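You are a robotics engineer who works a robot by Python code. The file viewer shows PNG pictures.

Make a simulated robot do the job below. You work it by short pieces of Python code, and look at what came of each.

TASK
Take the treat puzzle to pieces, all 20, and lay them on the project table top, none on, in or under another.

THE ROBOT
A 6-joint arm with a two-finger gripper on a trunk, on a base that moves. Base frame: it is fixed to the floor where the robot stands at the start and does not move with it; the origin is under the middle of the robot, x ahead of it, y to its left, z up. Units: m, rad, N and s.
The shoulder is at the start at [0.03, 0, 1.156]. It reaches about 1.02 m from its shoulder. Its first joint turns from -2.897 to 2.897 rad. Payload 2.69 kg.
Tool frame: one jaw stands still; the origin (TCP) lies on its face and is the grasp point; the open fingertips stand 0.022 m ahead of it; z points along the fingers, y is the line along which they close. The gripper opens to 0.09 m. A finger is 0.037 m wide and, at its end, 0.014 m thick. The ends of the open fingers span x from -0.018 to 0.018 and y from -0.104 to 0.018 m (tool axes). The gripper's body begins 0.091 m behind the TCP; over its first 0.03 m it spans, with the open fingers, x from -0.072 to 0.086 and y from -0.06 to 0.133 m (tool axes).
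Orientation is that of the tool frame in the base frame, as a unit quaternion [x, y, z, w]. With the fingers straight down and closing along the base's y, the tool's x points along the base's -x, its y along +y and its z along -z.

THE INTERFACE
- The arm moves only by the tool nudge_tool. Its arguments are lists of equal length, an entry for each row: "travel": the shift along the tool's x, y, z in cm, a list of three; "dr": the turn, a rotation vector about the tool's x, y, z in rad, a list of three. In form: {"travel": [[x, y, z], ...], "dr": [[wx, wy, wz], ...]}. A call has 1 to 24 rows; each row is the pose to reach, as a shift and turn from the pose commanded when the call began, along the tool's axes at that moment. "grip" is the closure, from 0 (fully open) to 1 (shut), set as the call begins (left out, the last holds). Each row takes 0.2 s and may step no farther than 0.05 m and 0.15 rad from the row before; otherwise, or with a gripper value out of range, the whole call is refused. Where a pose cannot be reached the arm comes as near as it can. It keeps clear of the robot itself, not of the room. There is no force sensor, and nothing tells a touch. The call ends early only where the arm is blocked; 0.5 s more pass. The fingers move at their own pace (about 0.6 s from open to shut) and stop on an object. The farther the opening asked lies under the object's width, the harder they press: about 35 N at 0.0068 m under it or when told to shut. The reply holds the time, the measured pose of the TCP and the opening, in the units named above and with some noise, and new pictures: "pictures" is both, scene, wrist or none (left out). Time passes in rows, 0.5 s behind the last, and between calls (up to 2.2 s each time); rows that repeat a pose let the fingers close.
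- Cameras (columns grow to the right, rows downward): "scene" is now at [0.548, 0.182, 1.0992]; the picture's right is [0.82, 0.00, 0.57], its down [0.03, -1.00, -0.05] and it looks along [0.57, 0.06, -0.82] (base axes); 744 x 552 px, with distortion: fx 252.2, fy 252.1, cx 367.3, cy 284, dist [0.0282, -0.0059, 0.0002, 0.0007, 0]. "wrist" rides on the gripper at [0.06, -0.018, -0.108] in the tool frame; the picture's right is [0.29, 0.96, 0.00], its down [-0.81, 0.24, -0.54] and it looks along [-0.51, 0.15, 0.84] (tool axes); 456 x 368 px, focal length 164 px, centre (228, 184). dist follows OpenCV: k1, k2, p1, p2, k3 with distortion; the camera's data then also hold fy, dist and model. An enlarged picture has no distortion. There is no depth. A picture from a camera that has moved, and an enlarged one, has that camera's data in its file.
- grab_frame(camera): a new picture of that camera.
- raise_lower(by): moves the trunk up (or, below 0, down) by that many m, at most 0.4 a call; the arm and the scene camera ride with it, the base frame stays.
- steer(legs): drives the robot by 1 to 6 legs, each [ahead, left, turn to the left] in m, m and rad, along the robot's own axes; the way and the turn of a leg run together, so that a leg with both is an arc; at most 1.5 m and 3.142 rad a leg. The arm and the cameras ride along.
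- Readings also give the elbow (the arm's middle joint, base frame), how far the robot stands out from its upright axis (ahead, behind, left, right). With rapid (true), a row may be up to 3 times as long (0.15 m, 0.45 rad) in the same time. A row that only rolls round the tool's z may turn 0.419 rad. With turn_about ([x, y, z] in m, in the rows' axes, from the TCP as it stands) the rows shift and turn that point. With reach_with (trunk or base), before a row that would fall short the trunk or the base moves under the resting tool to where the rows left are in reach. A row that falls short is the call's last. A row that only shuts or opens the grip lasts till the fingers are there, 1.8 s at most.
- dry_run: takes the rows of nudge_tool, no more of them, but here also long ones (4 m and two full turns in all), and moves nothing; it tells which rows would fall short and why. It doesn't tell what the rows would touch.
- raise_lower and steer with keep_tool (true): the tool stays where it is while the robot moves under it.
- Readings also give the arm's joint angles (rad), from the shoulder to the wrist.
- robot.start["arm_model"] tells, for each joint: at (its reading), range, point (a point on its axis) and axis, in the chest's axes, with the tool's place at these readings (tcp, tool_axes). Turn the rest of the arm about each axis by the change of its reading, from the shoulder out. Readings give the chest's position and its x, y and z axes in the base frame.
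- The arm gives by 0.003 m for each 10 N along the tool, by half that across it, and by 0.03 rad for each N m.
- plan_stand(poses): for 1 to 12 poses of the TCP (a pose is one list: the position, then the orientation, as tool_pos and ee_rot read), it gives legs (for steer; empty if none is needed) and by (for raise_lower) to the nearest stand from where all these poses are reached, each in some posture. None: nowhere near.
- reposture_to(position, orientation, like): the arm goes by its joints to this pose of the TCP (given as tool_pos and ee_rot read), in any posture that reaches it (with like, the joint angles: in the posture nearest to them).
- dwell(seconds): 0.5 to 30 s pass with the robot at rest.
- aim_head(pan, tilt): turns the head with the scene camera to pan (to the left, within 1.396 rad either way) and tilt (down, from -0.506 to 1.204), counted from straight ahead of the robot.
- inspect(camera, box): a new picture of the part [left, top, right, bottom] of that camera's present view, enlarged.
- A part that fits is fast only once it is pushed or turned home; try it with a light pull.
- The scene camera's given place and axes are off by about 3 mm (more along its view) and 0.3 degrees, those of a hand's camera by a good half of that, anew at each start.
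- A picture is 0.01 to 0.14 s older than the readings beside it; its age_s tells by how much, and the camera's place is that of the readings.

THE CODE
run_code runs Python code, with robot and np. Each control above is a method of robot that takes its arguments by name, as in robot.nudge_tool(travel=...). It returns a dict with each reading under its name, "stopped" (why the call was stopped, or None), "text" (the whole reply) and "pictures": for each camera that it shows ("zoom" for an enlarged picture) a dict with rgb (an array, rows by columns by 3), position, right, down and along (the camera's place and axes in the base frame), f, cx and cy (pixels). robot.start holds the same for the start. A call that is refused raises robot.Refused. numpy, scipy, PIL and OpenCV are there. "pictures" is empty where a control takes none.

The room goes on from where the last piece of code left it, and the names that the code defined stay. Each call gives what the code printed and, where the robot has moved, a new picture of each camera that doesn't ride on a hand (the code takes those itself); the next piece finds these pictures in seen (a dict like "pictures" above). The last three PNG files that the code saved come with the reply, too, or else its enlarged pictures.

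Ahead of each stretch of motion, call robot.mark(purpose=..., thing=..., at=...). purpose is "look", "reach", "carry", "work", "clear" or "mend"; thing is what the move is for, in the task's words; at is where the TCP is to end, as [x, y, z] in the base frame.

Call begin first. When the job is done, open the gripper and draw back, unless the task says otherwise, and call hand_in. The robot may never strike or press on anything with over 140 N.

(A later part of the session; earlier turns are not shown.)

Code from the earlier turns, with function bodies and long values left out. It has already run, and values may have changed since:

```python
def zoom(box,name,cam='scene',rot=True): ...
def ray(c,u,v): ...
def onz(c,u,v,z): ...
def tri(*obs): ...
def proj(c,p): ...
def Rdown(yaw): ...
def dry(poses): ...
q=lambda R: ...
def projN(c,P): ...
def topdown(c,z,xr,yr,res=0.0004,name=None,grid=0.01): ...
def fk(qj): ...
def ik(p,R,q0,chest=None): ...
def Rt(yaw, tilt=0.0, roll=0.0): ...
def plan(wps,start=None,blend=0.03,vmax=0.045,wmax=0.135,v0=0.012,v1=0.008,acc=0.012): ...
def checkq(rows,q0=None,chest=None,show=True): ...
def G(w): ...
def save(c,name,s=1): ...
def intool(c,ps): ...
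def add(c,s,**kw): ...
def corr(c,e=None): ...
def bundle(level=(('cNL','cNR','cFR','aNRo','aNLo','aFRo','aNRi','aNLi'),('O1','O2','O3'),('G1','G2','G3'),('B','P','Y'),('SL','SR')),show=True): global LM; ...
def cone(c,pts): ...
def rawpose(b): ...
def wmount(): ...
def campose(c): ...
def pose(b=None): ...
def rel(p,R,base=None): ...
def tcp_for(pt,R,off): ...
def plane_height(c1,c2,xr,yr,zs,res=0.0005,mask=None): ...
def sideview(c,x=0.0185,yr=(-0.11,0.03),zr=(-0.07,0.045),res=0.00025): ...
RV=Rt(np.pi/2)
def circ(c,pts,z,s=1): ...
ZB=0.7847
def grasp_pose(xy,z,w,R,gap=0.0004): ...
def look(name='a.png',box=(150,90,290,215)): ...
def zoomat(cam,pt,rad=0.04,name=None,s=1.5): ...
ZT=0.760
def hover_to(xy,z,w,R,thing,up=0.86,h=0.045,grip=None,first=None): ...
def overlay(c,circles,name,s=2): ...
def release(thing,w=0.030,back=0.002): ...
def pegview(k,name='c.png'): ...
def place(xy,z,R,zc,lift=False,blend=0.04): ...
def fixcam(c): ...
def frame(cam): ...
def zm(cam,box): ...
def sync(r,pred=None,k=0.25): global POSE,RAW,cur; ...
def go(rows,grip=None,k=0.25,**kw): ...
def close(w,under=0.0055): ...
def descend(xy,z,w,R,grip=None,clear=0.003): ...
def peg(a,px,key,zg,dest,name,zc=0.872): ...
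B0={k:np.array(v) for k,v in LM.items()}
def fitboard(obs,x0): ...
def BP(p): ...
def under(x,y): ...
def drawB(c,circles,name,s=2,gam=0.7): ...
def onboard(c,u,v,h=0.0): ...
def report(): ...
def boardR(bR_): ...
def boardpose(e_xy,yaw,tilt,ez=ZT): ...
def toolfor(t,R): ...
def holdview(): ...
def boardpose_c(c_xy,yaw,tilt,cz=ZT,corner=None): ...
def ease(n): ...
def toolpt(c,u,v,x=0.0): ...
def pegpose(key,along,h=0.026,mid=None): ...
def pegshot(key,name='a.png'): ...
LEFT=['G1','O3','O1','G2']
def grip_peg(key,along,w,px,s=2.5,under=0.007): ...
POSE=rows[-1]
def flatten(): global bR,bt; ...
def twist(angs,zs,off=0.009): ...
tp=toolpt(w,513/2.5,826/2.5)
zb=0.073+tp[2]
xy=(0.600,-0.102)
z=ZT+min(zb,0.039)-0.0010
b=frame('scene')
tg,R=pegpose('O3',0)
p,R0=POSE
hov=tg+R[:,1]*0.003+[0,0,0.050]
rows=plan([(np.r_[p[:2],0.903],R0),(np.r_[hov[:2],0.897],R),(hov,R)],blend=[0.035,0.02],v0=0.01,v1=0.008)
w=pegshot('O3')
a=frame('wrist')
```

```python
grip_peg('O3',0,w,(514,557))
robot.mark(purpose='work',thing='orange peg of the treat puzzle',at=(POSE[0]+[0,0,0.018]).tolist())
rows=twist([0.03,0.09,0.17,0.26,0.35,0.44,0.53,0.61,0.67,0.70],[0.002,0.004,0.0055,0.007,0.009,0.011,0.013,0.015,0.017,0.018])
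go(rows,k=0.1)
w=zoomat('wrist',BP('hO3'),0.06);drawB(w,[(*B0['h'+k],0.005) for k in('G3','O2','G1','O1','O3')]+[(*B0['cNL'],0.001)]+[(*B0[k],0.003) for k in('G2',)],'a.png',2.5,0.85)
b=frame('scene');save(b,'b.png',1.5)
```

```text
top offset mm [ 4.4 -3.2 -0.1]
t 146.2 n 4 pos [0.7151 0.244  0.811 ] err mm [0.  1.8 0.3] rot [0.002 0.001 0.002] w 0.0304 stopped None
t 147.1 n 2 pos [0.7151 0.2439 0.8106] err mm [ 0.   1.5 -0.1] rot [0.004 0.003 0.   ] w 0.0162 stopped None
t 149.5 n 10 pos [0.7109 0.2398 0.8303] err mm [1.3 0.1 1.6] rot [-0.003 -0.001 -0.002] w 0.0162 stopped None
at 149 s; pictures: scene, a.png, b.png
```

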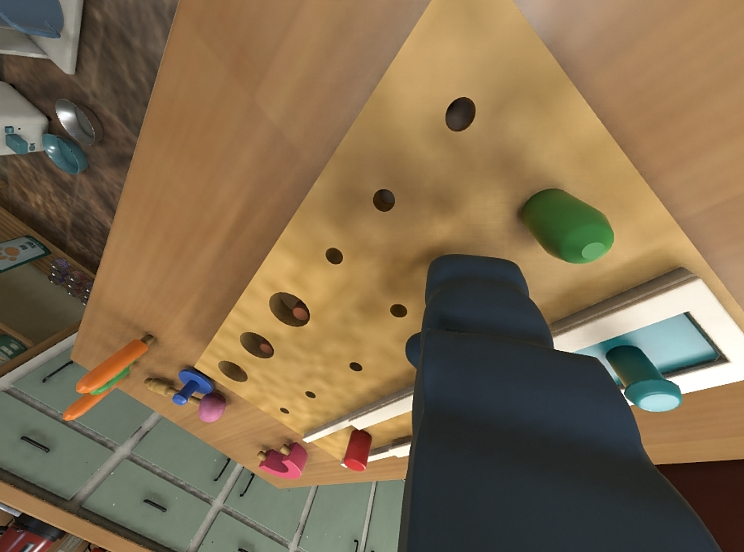

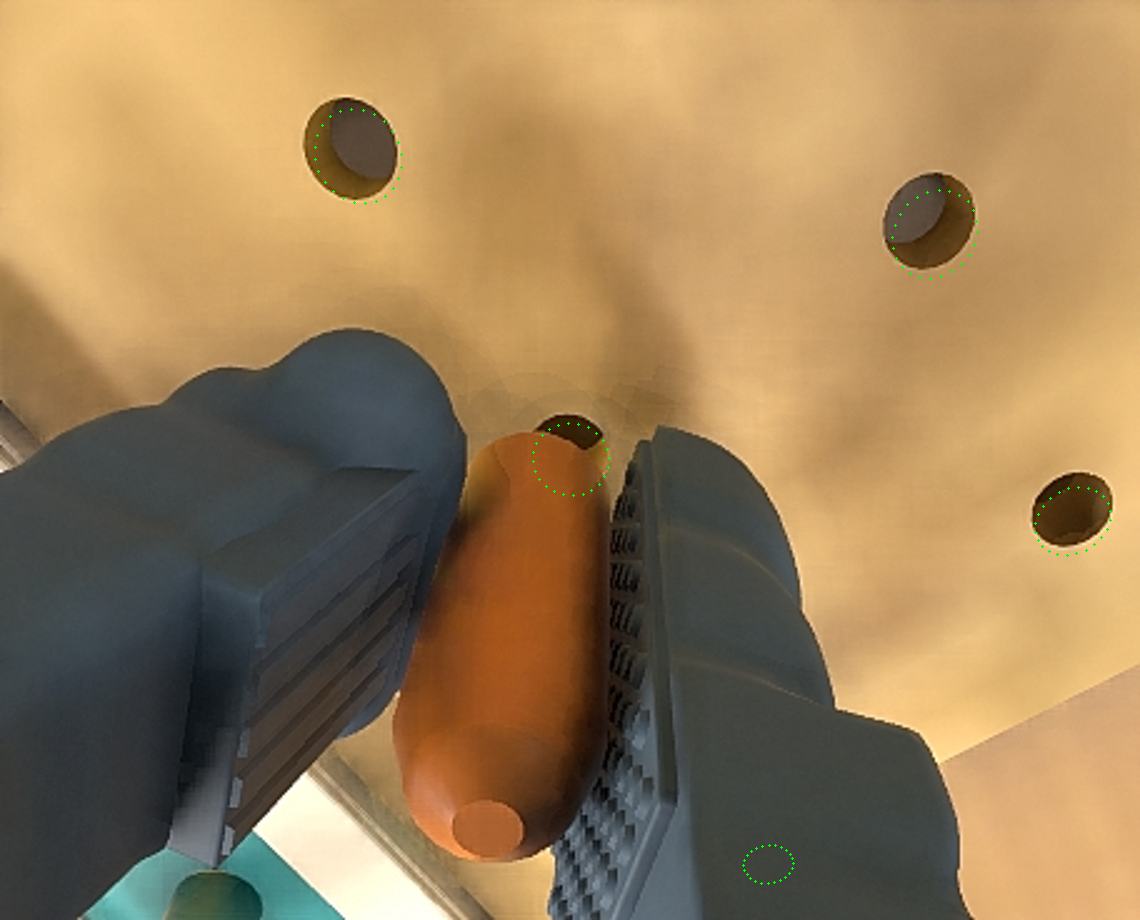

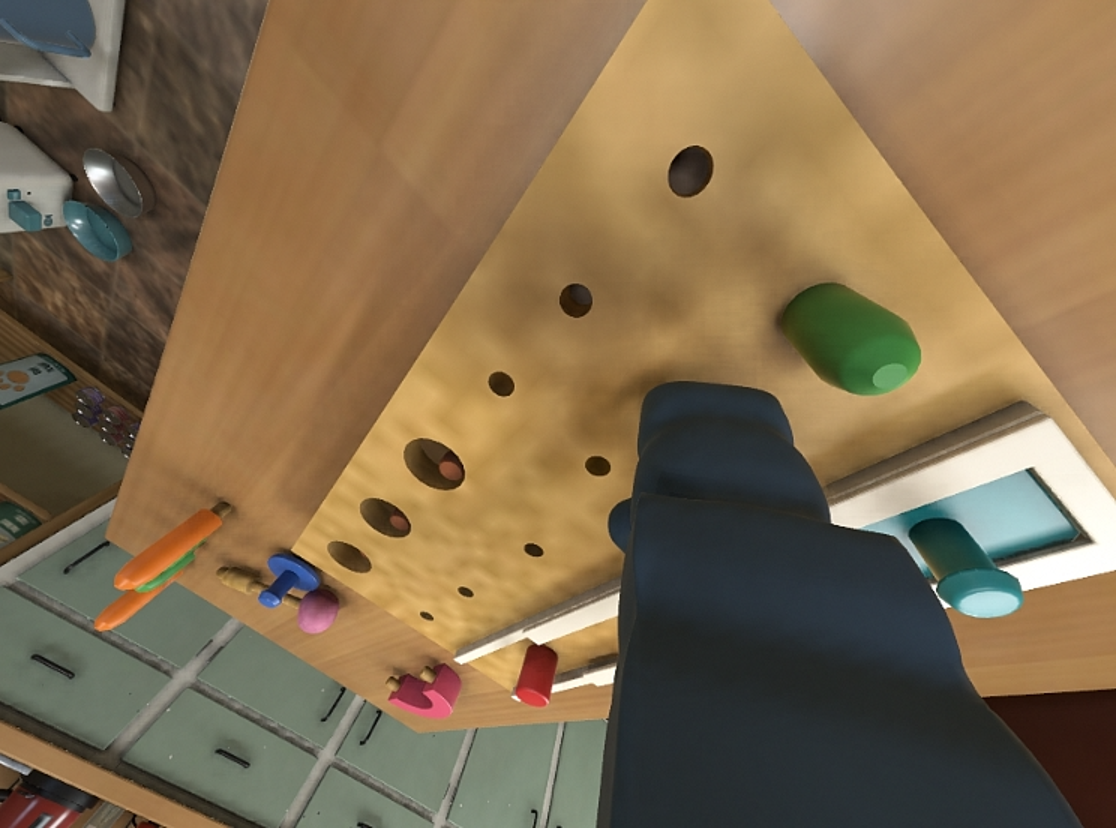

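```python
tp=toolpt(w,488/2.5,828/2.5);print('top in tool',tp)
zb=0.073+tp[2];print('bottom below TCP',zb)
assert 0.035<zb<0.043
LEFT.remove('O3')
p,R0=POSE;xy=(0.597,-0.057);z=ZT+min(zb,0.039)-0.0010
robot.mark(purpose='carry',thing='orange peg of the treat puzzle',at=[*xy,z])
rows=plan([(np.r_[p[:2],0.862],R0),([*xy,0.858],RV),([*xy,z+0.012],RV),([*xy,z],RV,0.007)],blend=[0.025,0.035,0.005],v0=0.01,v1=0.003)
checkq(rows)
for r_ in rows: print(r_[0])
go(rows)
look('a.png');b=frame('scene');save(b,'b.png',1.5)
```

```text
top in tool [-0.     -0.0099 -0.0337]
bottom below TCP 0.03934424976769536
n 13 max step 0.184 
 min [ 0.0957  0.7489  0.      1.8412 -0.0014  0.3761 -2.2906  0.    ] 
 max [ 0.7221  0.9235  0.      1.9873  0.0001  0.4528 -0.9179  0.    ] 
 end [ 0.7221  0.9235  0.      1.8412  0.0001  0.3761 -2.2906  0.    ]
[0.7097 0.2397 0.8434]
[0.7047 0.2265 0.8608]
[0.6921 0.1934 0.8614]
[0.6773 0.1543 0.8608]
[0.6624 0.115  0.8603]
[0.6474 0.0758 0.8598]
[0.6325 0.0365 0.8593]
[ 0.6176 -0.0027  0.8587]
[ 0.6034 -0.0402  0.8563]
[ 0.597  -0.057   0.8343]
[ 0.597 -0.057  0.814]
[ 0.597  -0.057   0.8039]
[ 0.597 -0.057  0.798]
t 153.0 n 13 pos [ 0.5962 -0.057   0.7979] err mm [-0.8  0.  -0.1] rot [ 0.002  0.    -0.004] w 0.0162 stopped None
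at 153 s; pictures: scene, a.png, b.png
```

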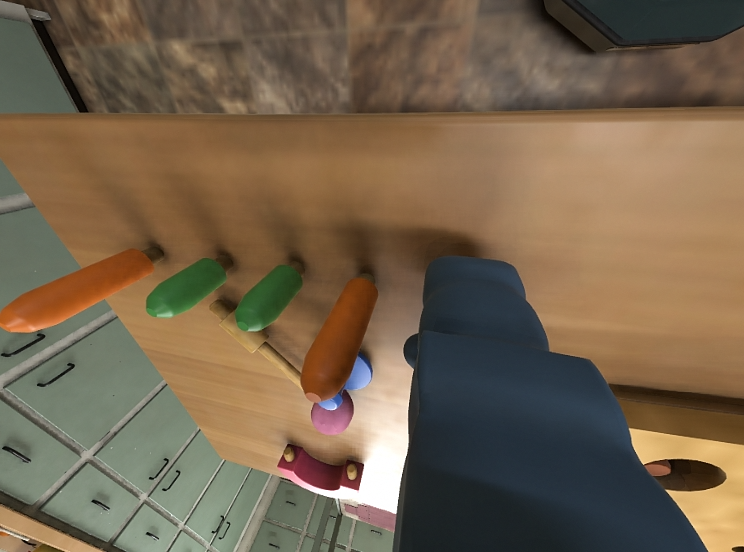

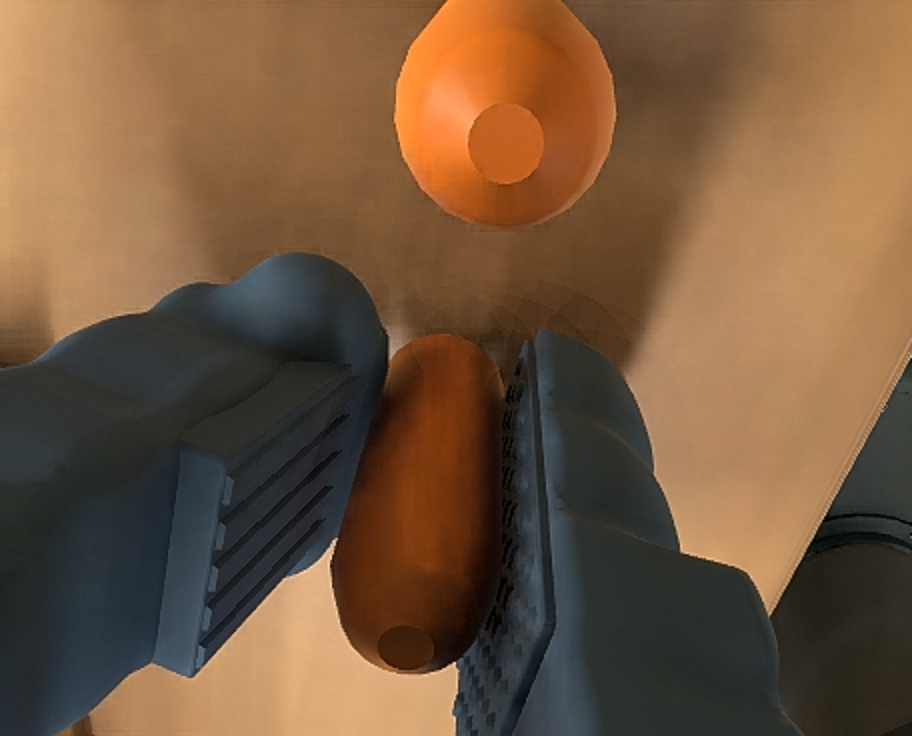

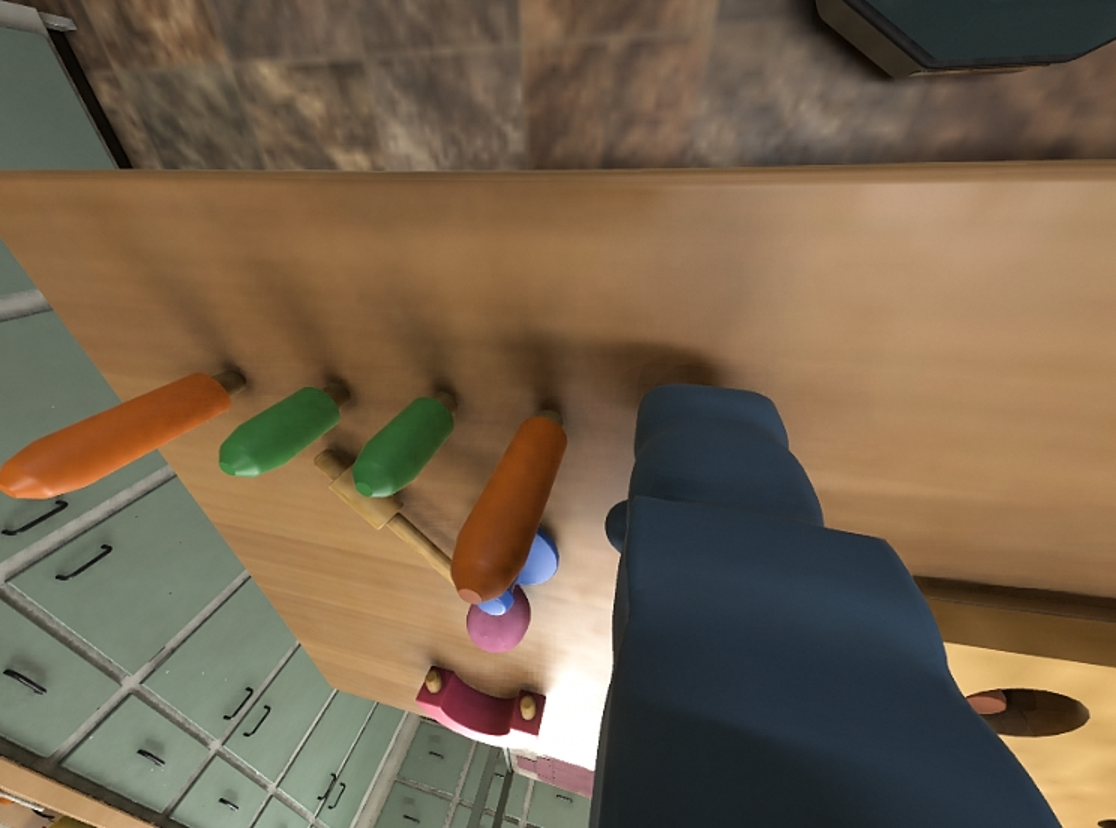

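```python
release('orange peg of the treat puzzle',back=0.0035)
a=look('a.png')
```

```text
t 154.4 n 2 pos [ 0.5924 -0.0565  0.799 ] err mm [-0.9  0.5  1. ] rot [0.002 0.002 0.006] w 0.0296 stopped None
at 154 s; pictures: scene, a.png
```

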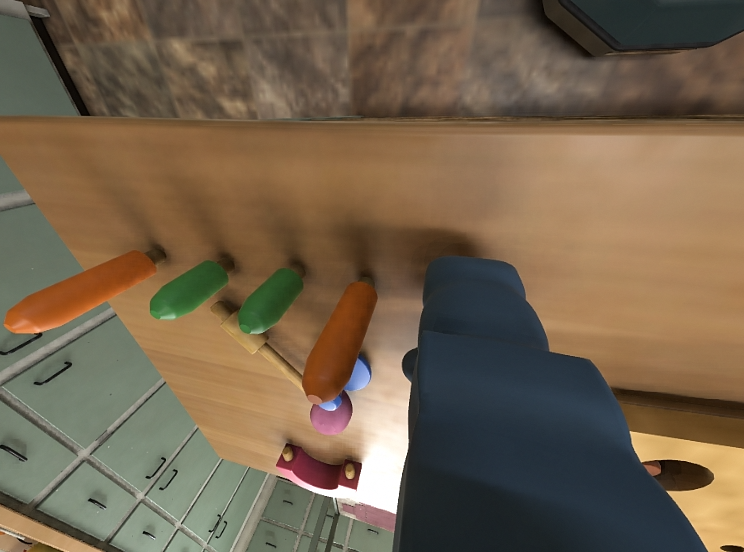

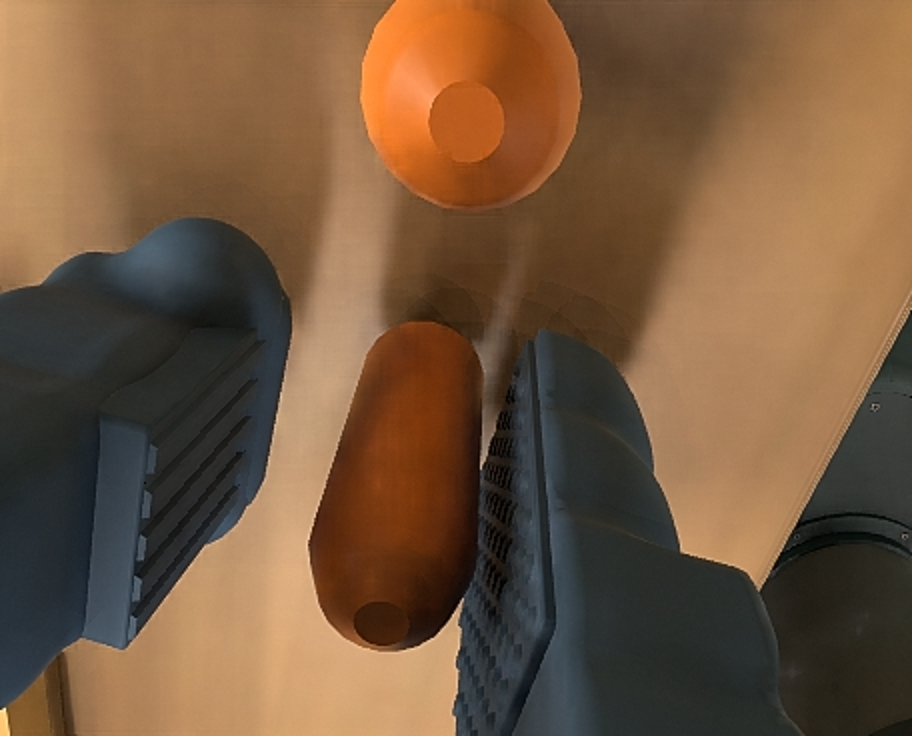

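```python
tg,R=pegpose('G2',0);p,R0=POSE
hov=tg+R[:,1]*0.003+[0,0,0.040]
rows=plan([(np.r_[p[:2],0.903],R0),(np.r_[hov[:2],0.875],R),(hov,R)],blend=[0.035,0.02],v0=0.01,v1=0.008)
checkq(rows);print(tg,hov)
for r_ in rows[:5]: print(r_[0])
robot.mark(purpose='reach',thing='green peg of the treat puzzle',at=tg.tolist())
go(rows,grip=G(0.030))
w=pegshot('G2')
a=frame('wrist');save(a,'b.png',2)
```

```text
n 16 max step 0.199 
 min [-0.0115  0.6671  0.      1.8659 -0.0057  0.3914 -2.2868  0.    ] 
 max [ 0.7213  0.884   0.      2.0381 -0.0032  0.5179 -0.1067  0.    ] 
 end [-0.0115  0.7859  0.      1.94   -0.0057  0.4159 -0.1067  0.    ]
[0.706  0.2881 0.8107] [0.7056 0.2911 0.8507]
[ 0.5931 -0.0569  0.8134]
[ 0.5931 -0.0569  0.8397]
[ 0.5933 -0.0562  0.8771]
[ 0.6015 -0.0308  0.9004]
[0.6116 0.0005 0.8984]
t 158.7 n 16 pos [0.7058 0.2892 0.8504] err mm [ 0.2 -1.9 -0.3] rot [-0.001 -0.002  0.003] w 0.0296 stopped None
at 159 s; pictures: scene, a.png, b.png
```

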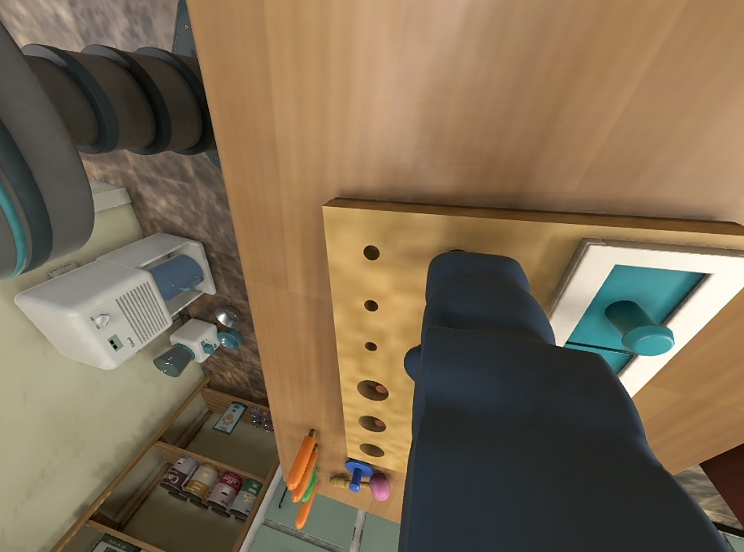

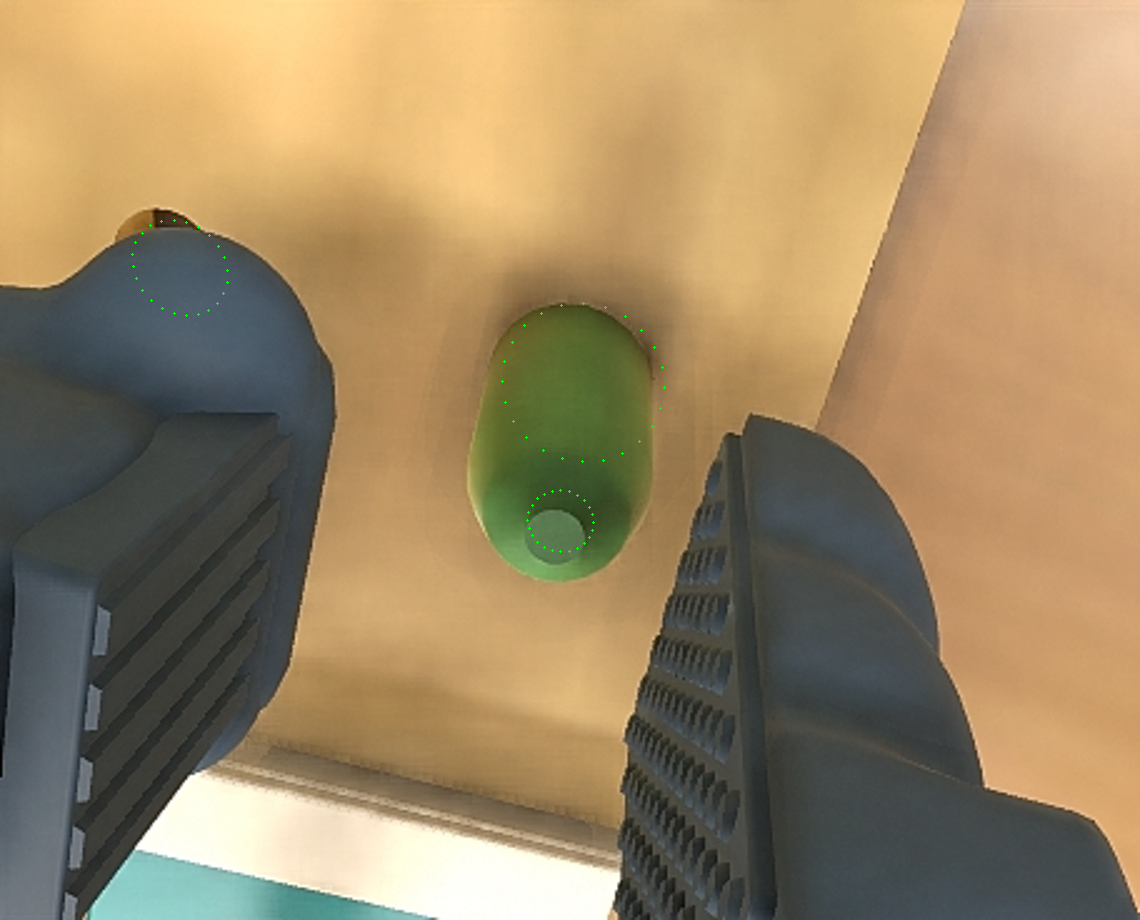

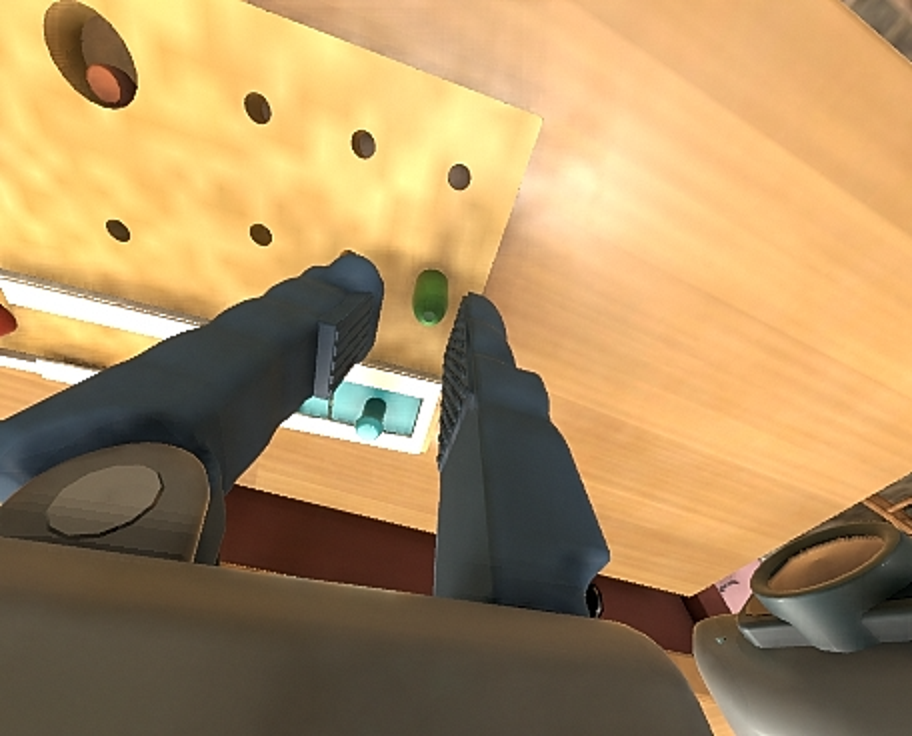

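```python
grip_peg('G2',0,w,(555,537))
robot.mark(purpose='work',thing='green peg of the treat puzzle',at=(POSE[0]+[0,0,0.018]).tolist())
rows=twist([0.03,0.09,0.17,0.26,0.35,0.44,0.53,0.61,0.67,0.70],[0.002,0.004,0.0055,0.007,0.009,0.011,0.013,0.015,0.017,0.018])
go(rows,k=0.1)
w=zoomat('wrist',BP('hG2'),0.06);drawB(w,[(*B0['h'+k],0.005) for k in('G3','O2','G1','O1','O3','G2')]+[(*B0['cNL'],0.001)],'a.png',2.5,0.85)
b=frame('scene');save(b,'b.png',1.5)
```

```text
top offset mm [ 1.7 -0.1 -0.1]
t 159.8 n 4 pos [0.7086 0.2866 0.8099] err mm [ 1.5 -1.7 -0.8] rot [-0.002 -0.001  0.002] w 0.0296 stopped None
t 160.6 n 2 pos [0.7071 0.2875 0.8117] err mm [-0.2 -0.6  1. ] rot [-0.002 -0.     0.003] w 0.0165 stopped None
t 163.0 n 10 pos [0.7039 0.285  0.8283] err mm [ 2.1 -0.2 -0.5] rot [ 0.001 -0.    -0.002] w 0.0165 stopped None
at 163 s; pictures: scene, a.png, b.png
```

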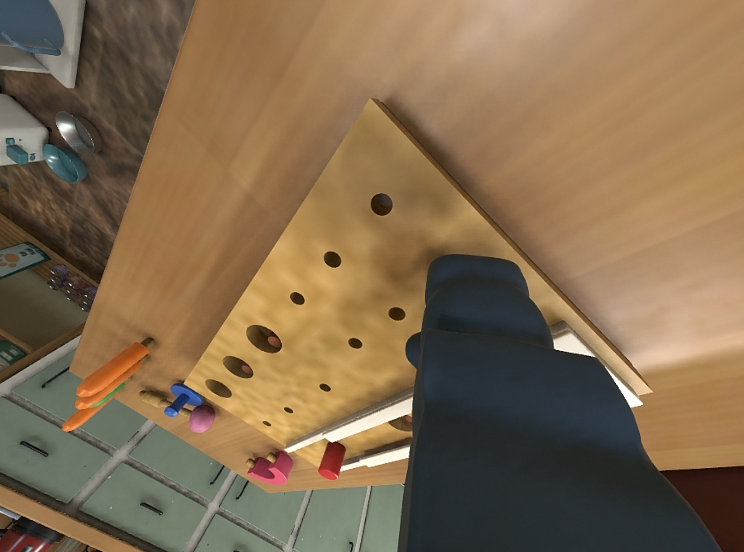

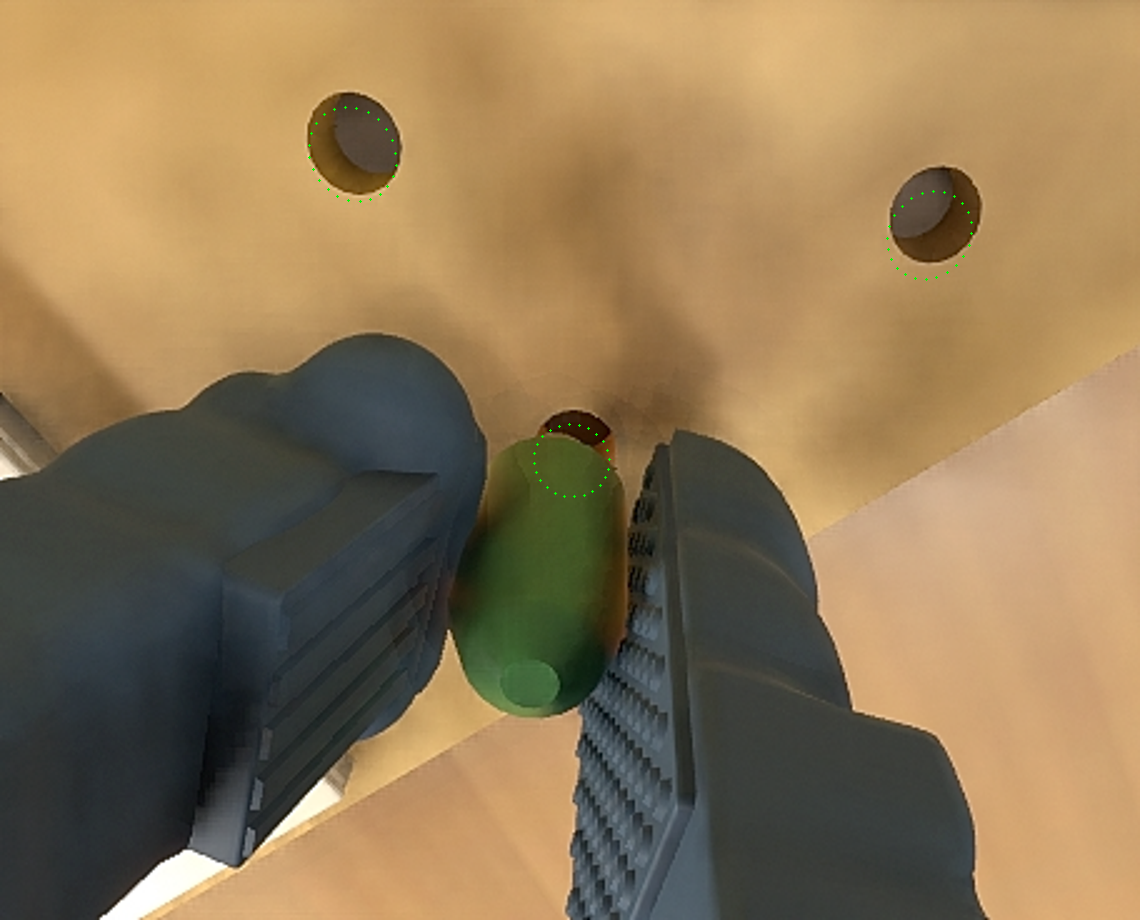

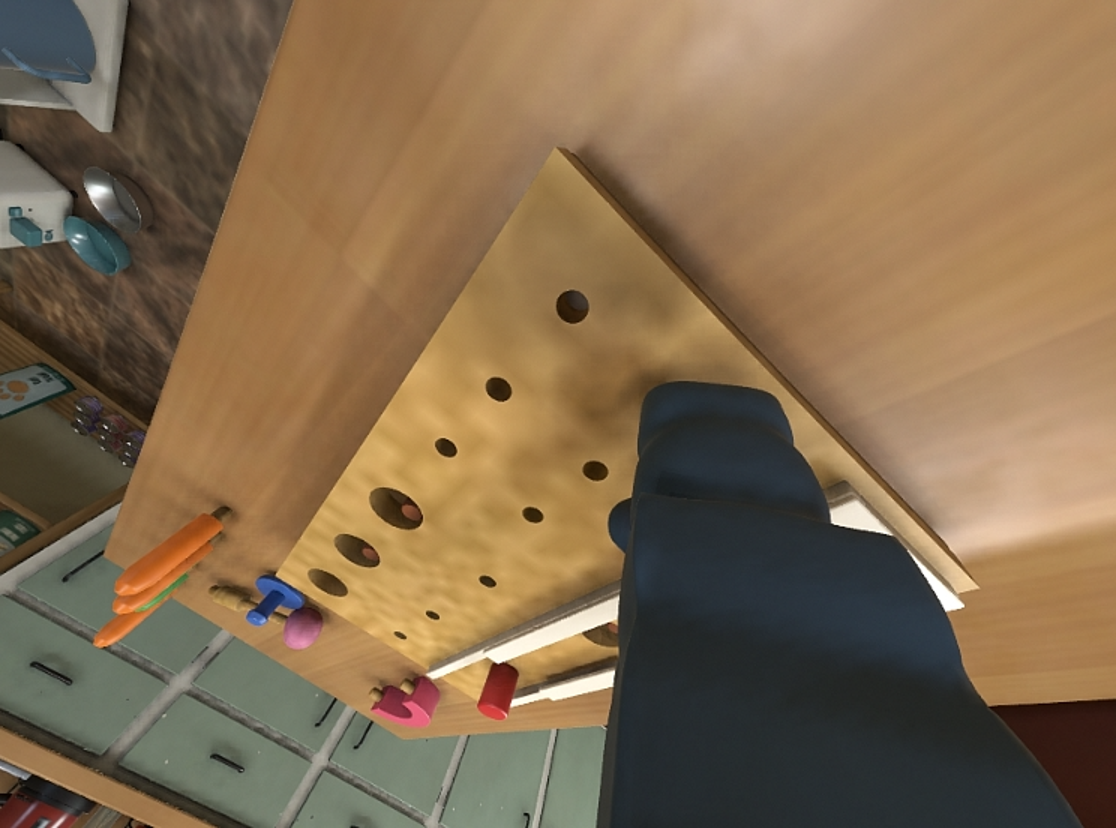

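```python
tp=toolpt(w,530/2.5,684/2.5);print('top in tool',tp)
zb=0.051+tp[2];print('bottom below TCP',zb)
assert 0.035<zb<0.043
LEFT.remove('G2')
p,R0=POSE;xy=(0.778,-0.072);z=ZT+min(zb,0.039)-0.0010
robot.mark(purpose='carry',thing='green peg of the treat puzzle',at=[*xy,z])
rows=plan([(np.r_[p[:2],0.858],R0),([*xy,0.858],RV),([*xy,z+0.012],RV),([*xy,z],RV,0.007)],blend=[0.025,0.03,0.005],v0=0.01,v1=0.003)
checkq(rows)
go(rows)
look('a.png');b=frame('scene');save(b,'b.png',1.5);a=frame('wrist');save(a,'c.png',2)
```

```text
top in tool [ 0.     -0.0096 -0.0115]
bottom below TCP 0.039476596514947136
n 14 max step 0.162 
 min [ 0.0056  0.7681  0.      1.2095 -0.0006  0.3928 -2.1302  0.    ] 
 max [ 0.5615  1.167   0.      1.9537  0.0003  0.8025 -0.829   0.    ] 
 end [ 0.5615  1.167   0.      1.2095  0.0003  0.7644 -2.1302  0.    ]
t 166.8 n 14 pos [ 0.7784 -0.072   0.7985] err mm [0.4 0.  0.5] rot [-0.005  0.001 -0.004] w 0.0165 stopped None
at 167 s; pictures: scene, a.png, b.png, c.png
```

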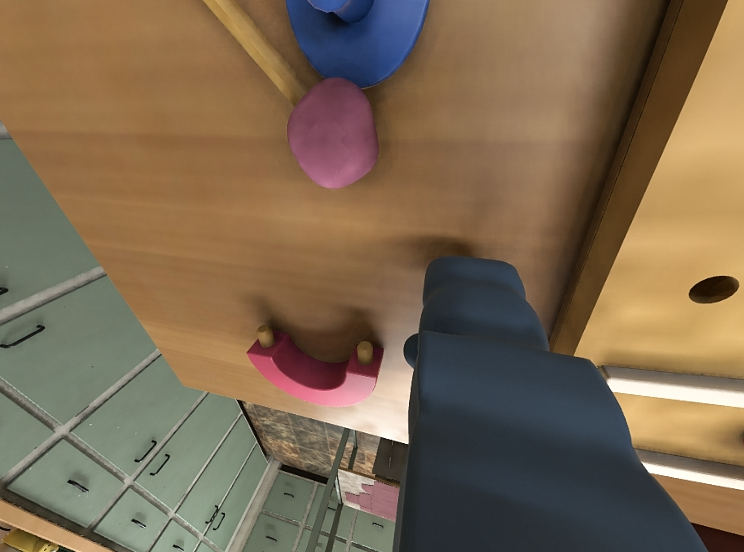

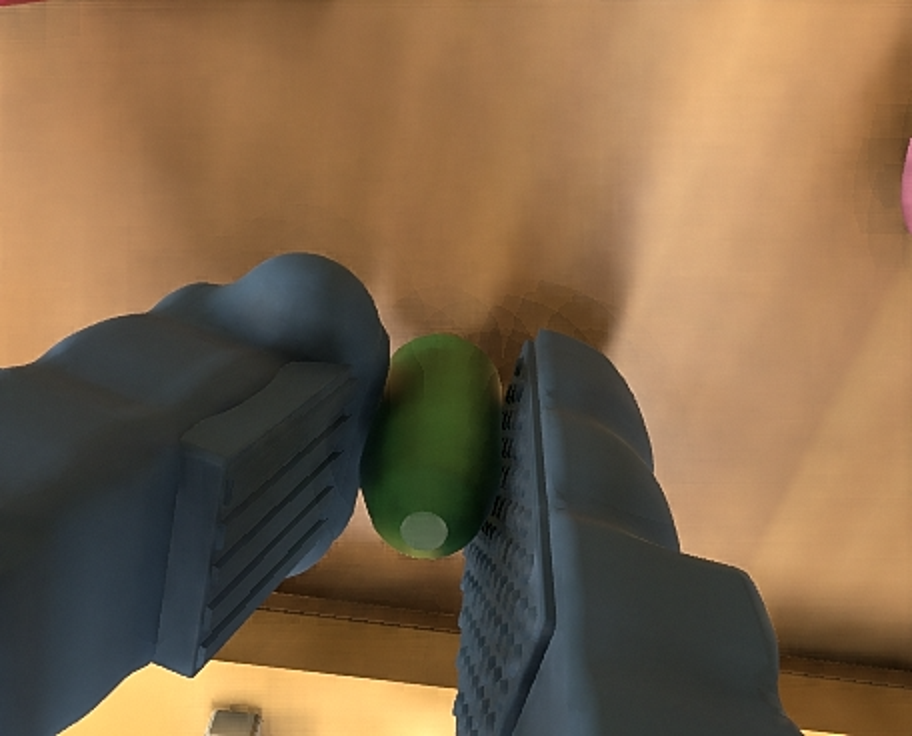

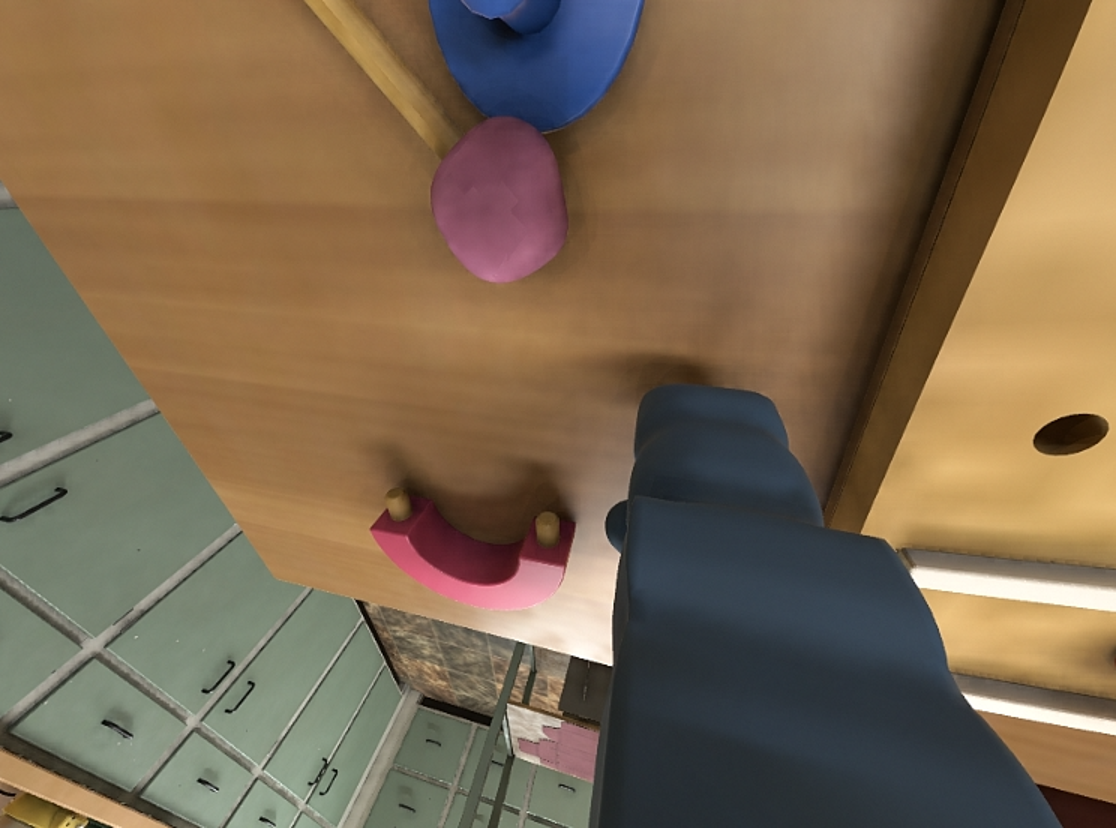

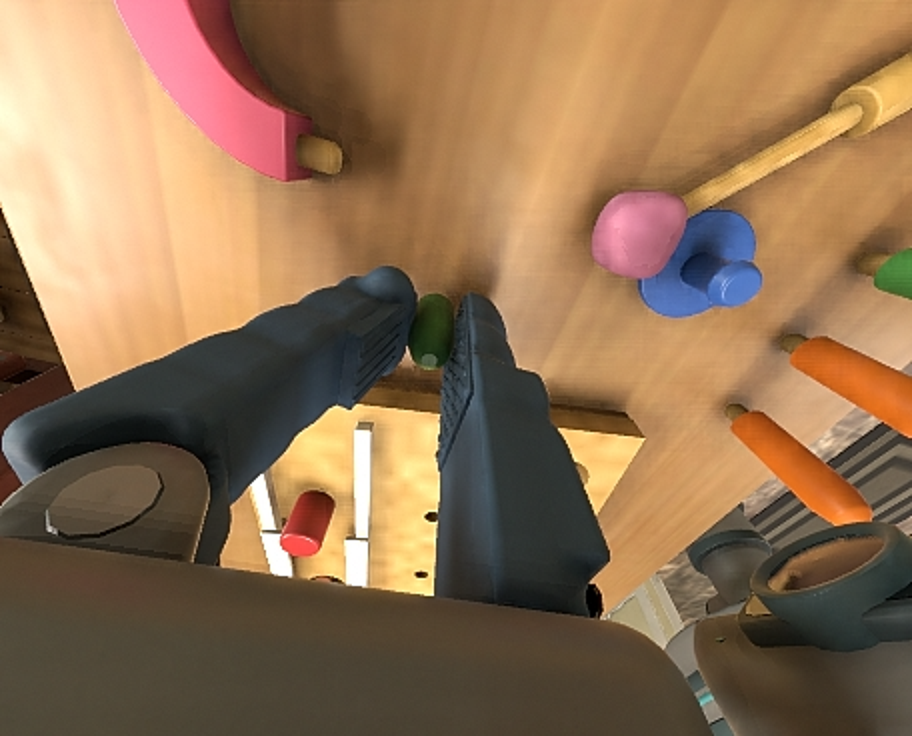

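```python
release('green peg of the treat puzzle',back=0.0035)
a=look('a.png')
zl=zoomat('wrist',[0.70,-0.125,0.77],0.045,'b.png',2)
zs_=zoomat('scene',[0.70,-0.125,0.77],0.045,'c.png',1.5)
zr=zoomat('wrist',BP('Rd')-[0,0,0.015],0.045)
```

```text
t 167.9 n 2 pos [ 0.7747 -0.0708  0.798 ] err mm [ 0.1  1.1 -0.1] rot [-0.001  0.003 -0.002] w 0.0304 stopped None
at 168 s; pictures: scene, a.png, b.png, c.png
```

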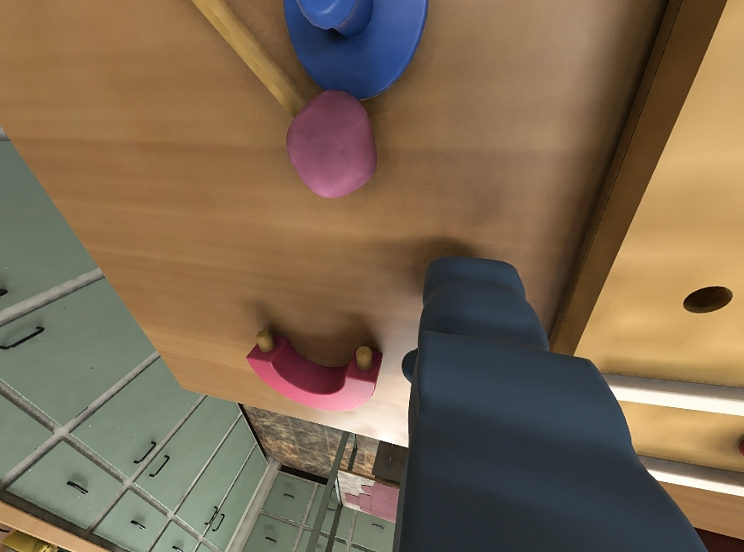

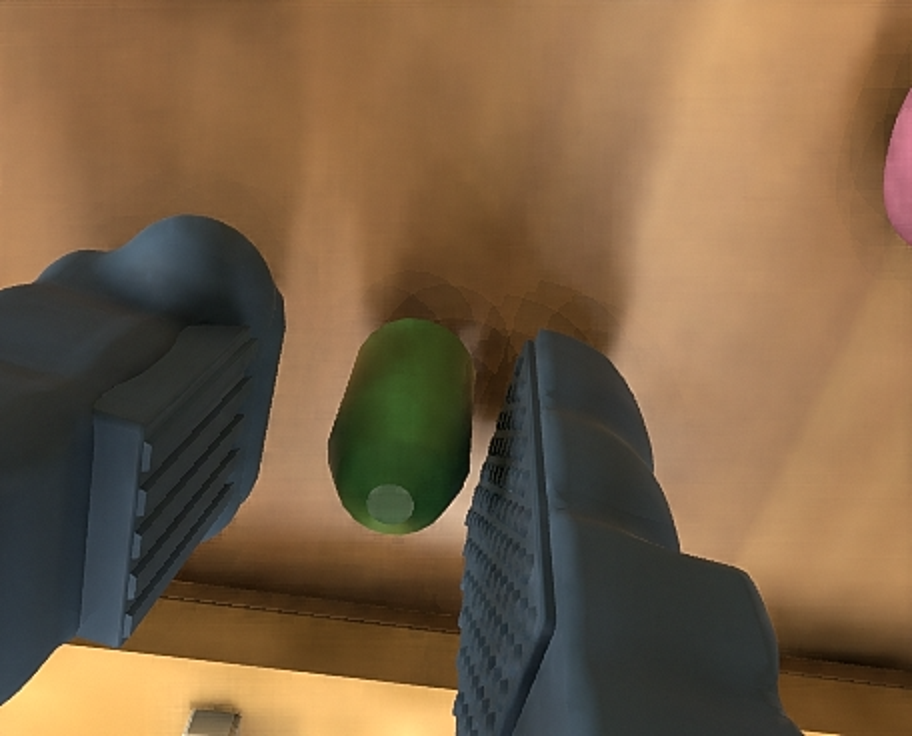

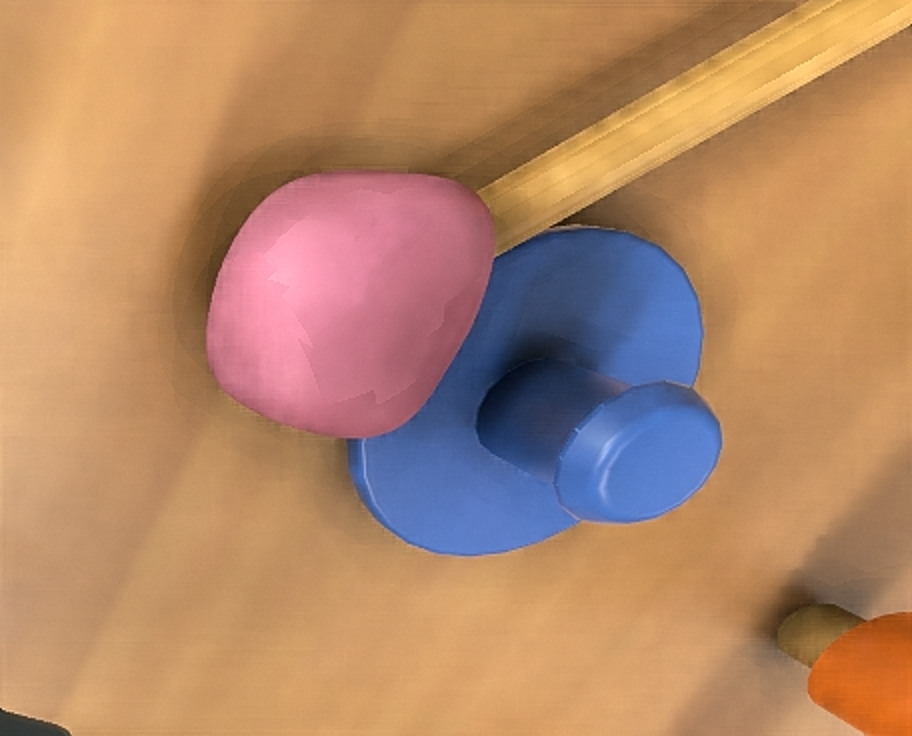

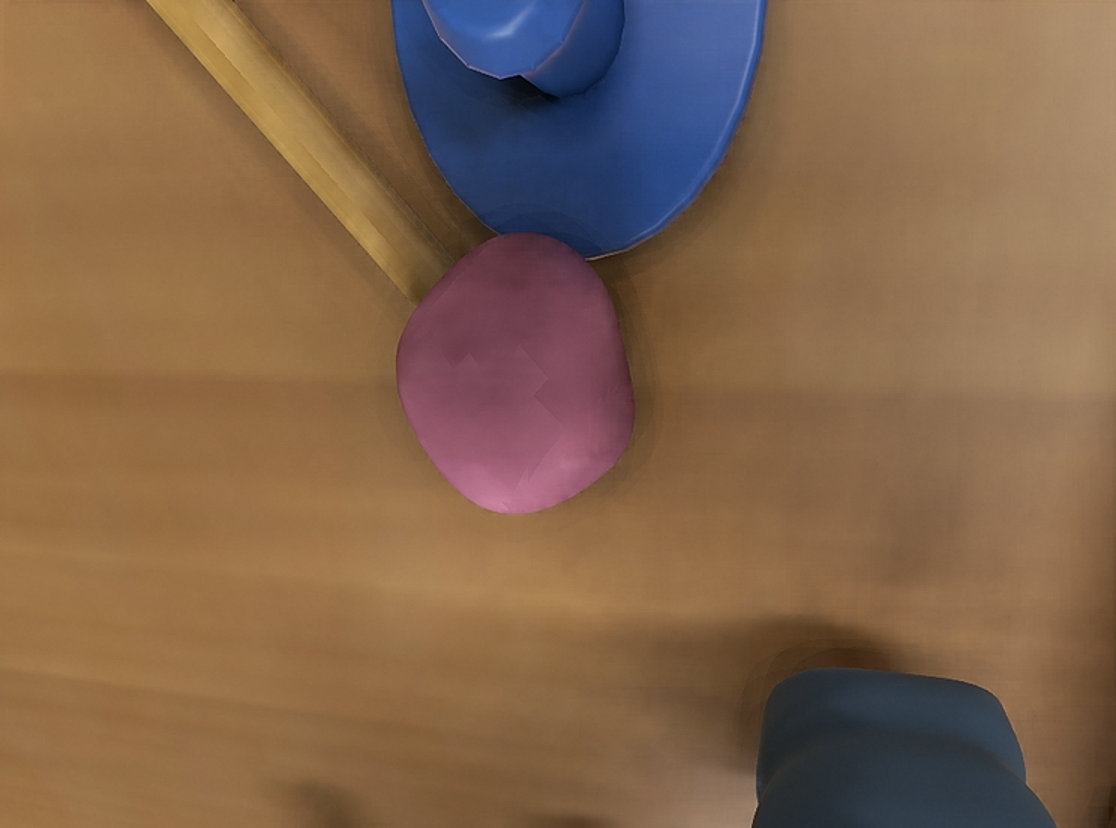

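```python
print(circ(zl,[(358,460),(400,530),(470,553),(540,540),(700,320),(680,260),(600,227)],0.764,2))
print(circ(zs_,[(394,20),(430,150),(490,222),(600,255),(680,208),(745,100),(762,20)],0.764,1.5))
print('ball',tri((corr(zl),350/2,302/2),(corr(zs_),516/1.5,373/1.5)))
P=np.array([onz(corr(zs_),u/1.5,v/1.5,0.775) for u,v in [(397,370),(634,410),(525,233),(515,514)]]);print(P)
save(zr,'a.png',2)
drawB(zr,[(*B0['Rd'],0.01),(*B0['Rd'][:2],ZB,0.01),(*B0['lip'],0.001)],'b.png',2)
```

```text
(array([ 0.6832, -0.1234]), np.float64(0.023194970692725782))
(array([ 0.6837, -0.1247]), np.float64(0.023433109138093485))
ball (array([ 0.7212, -0.1293,  0.776 ]), [0.001, 0.001])
[[ 0.7209 -0.1492  0.775 ]
 [ 0.725  -0.1134  0.775 ]
 [ 0.705  -0.1281  0.775 ]
 [ 0.7406 -0.1324  0.775 ]]
at 168 s; pictures: a.png, b.png
```

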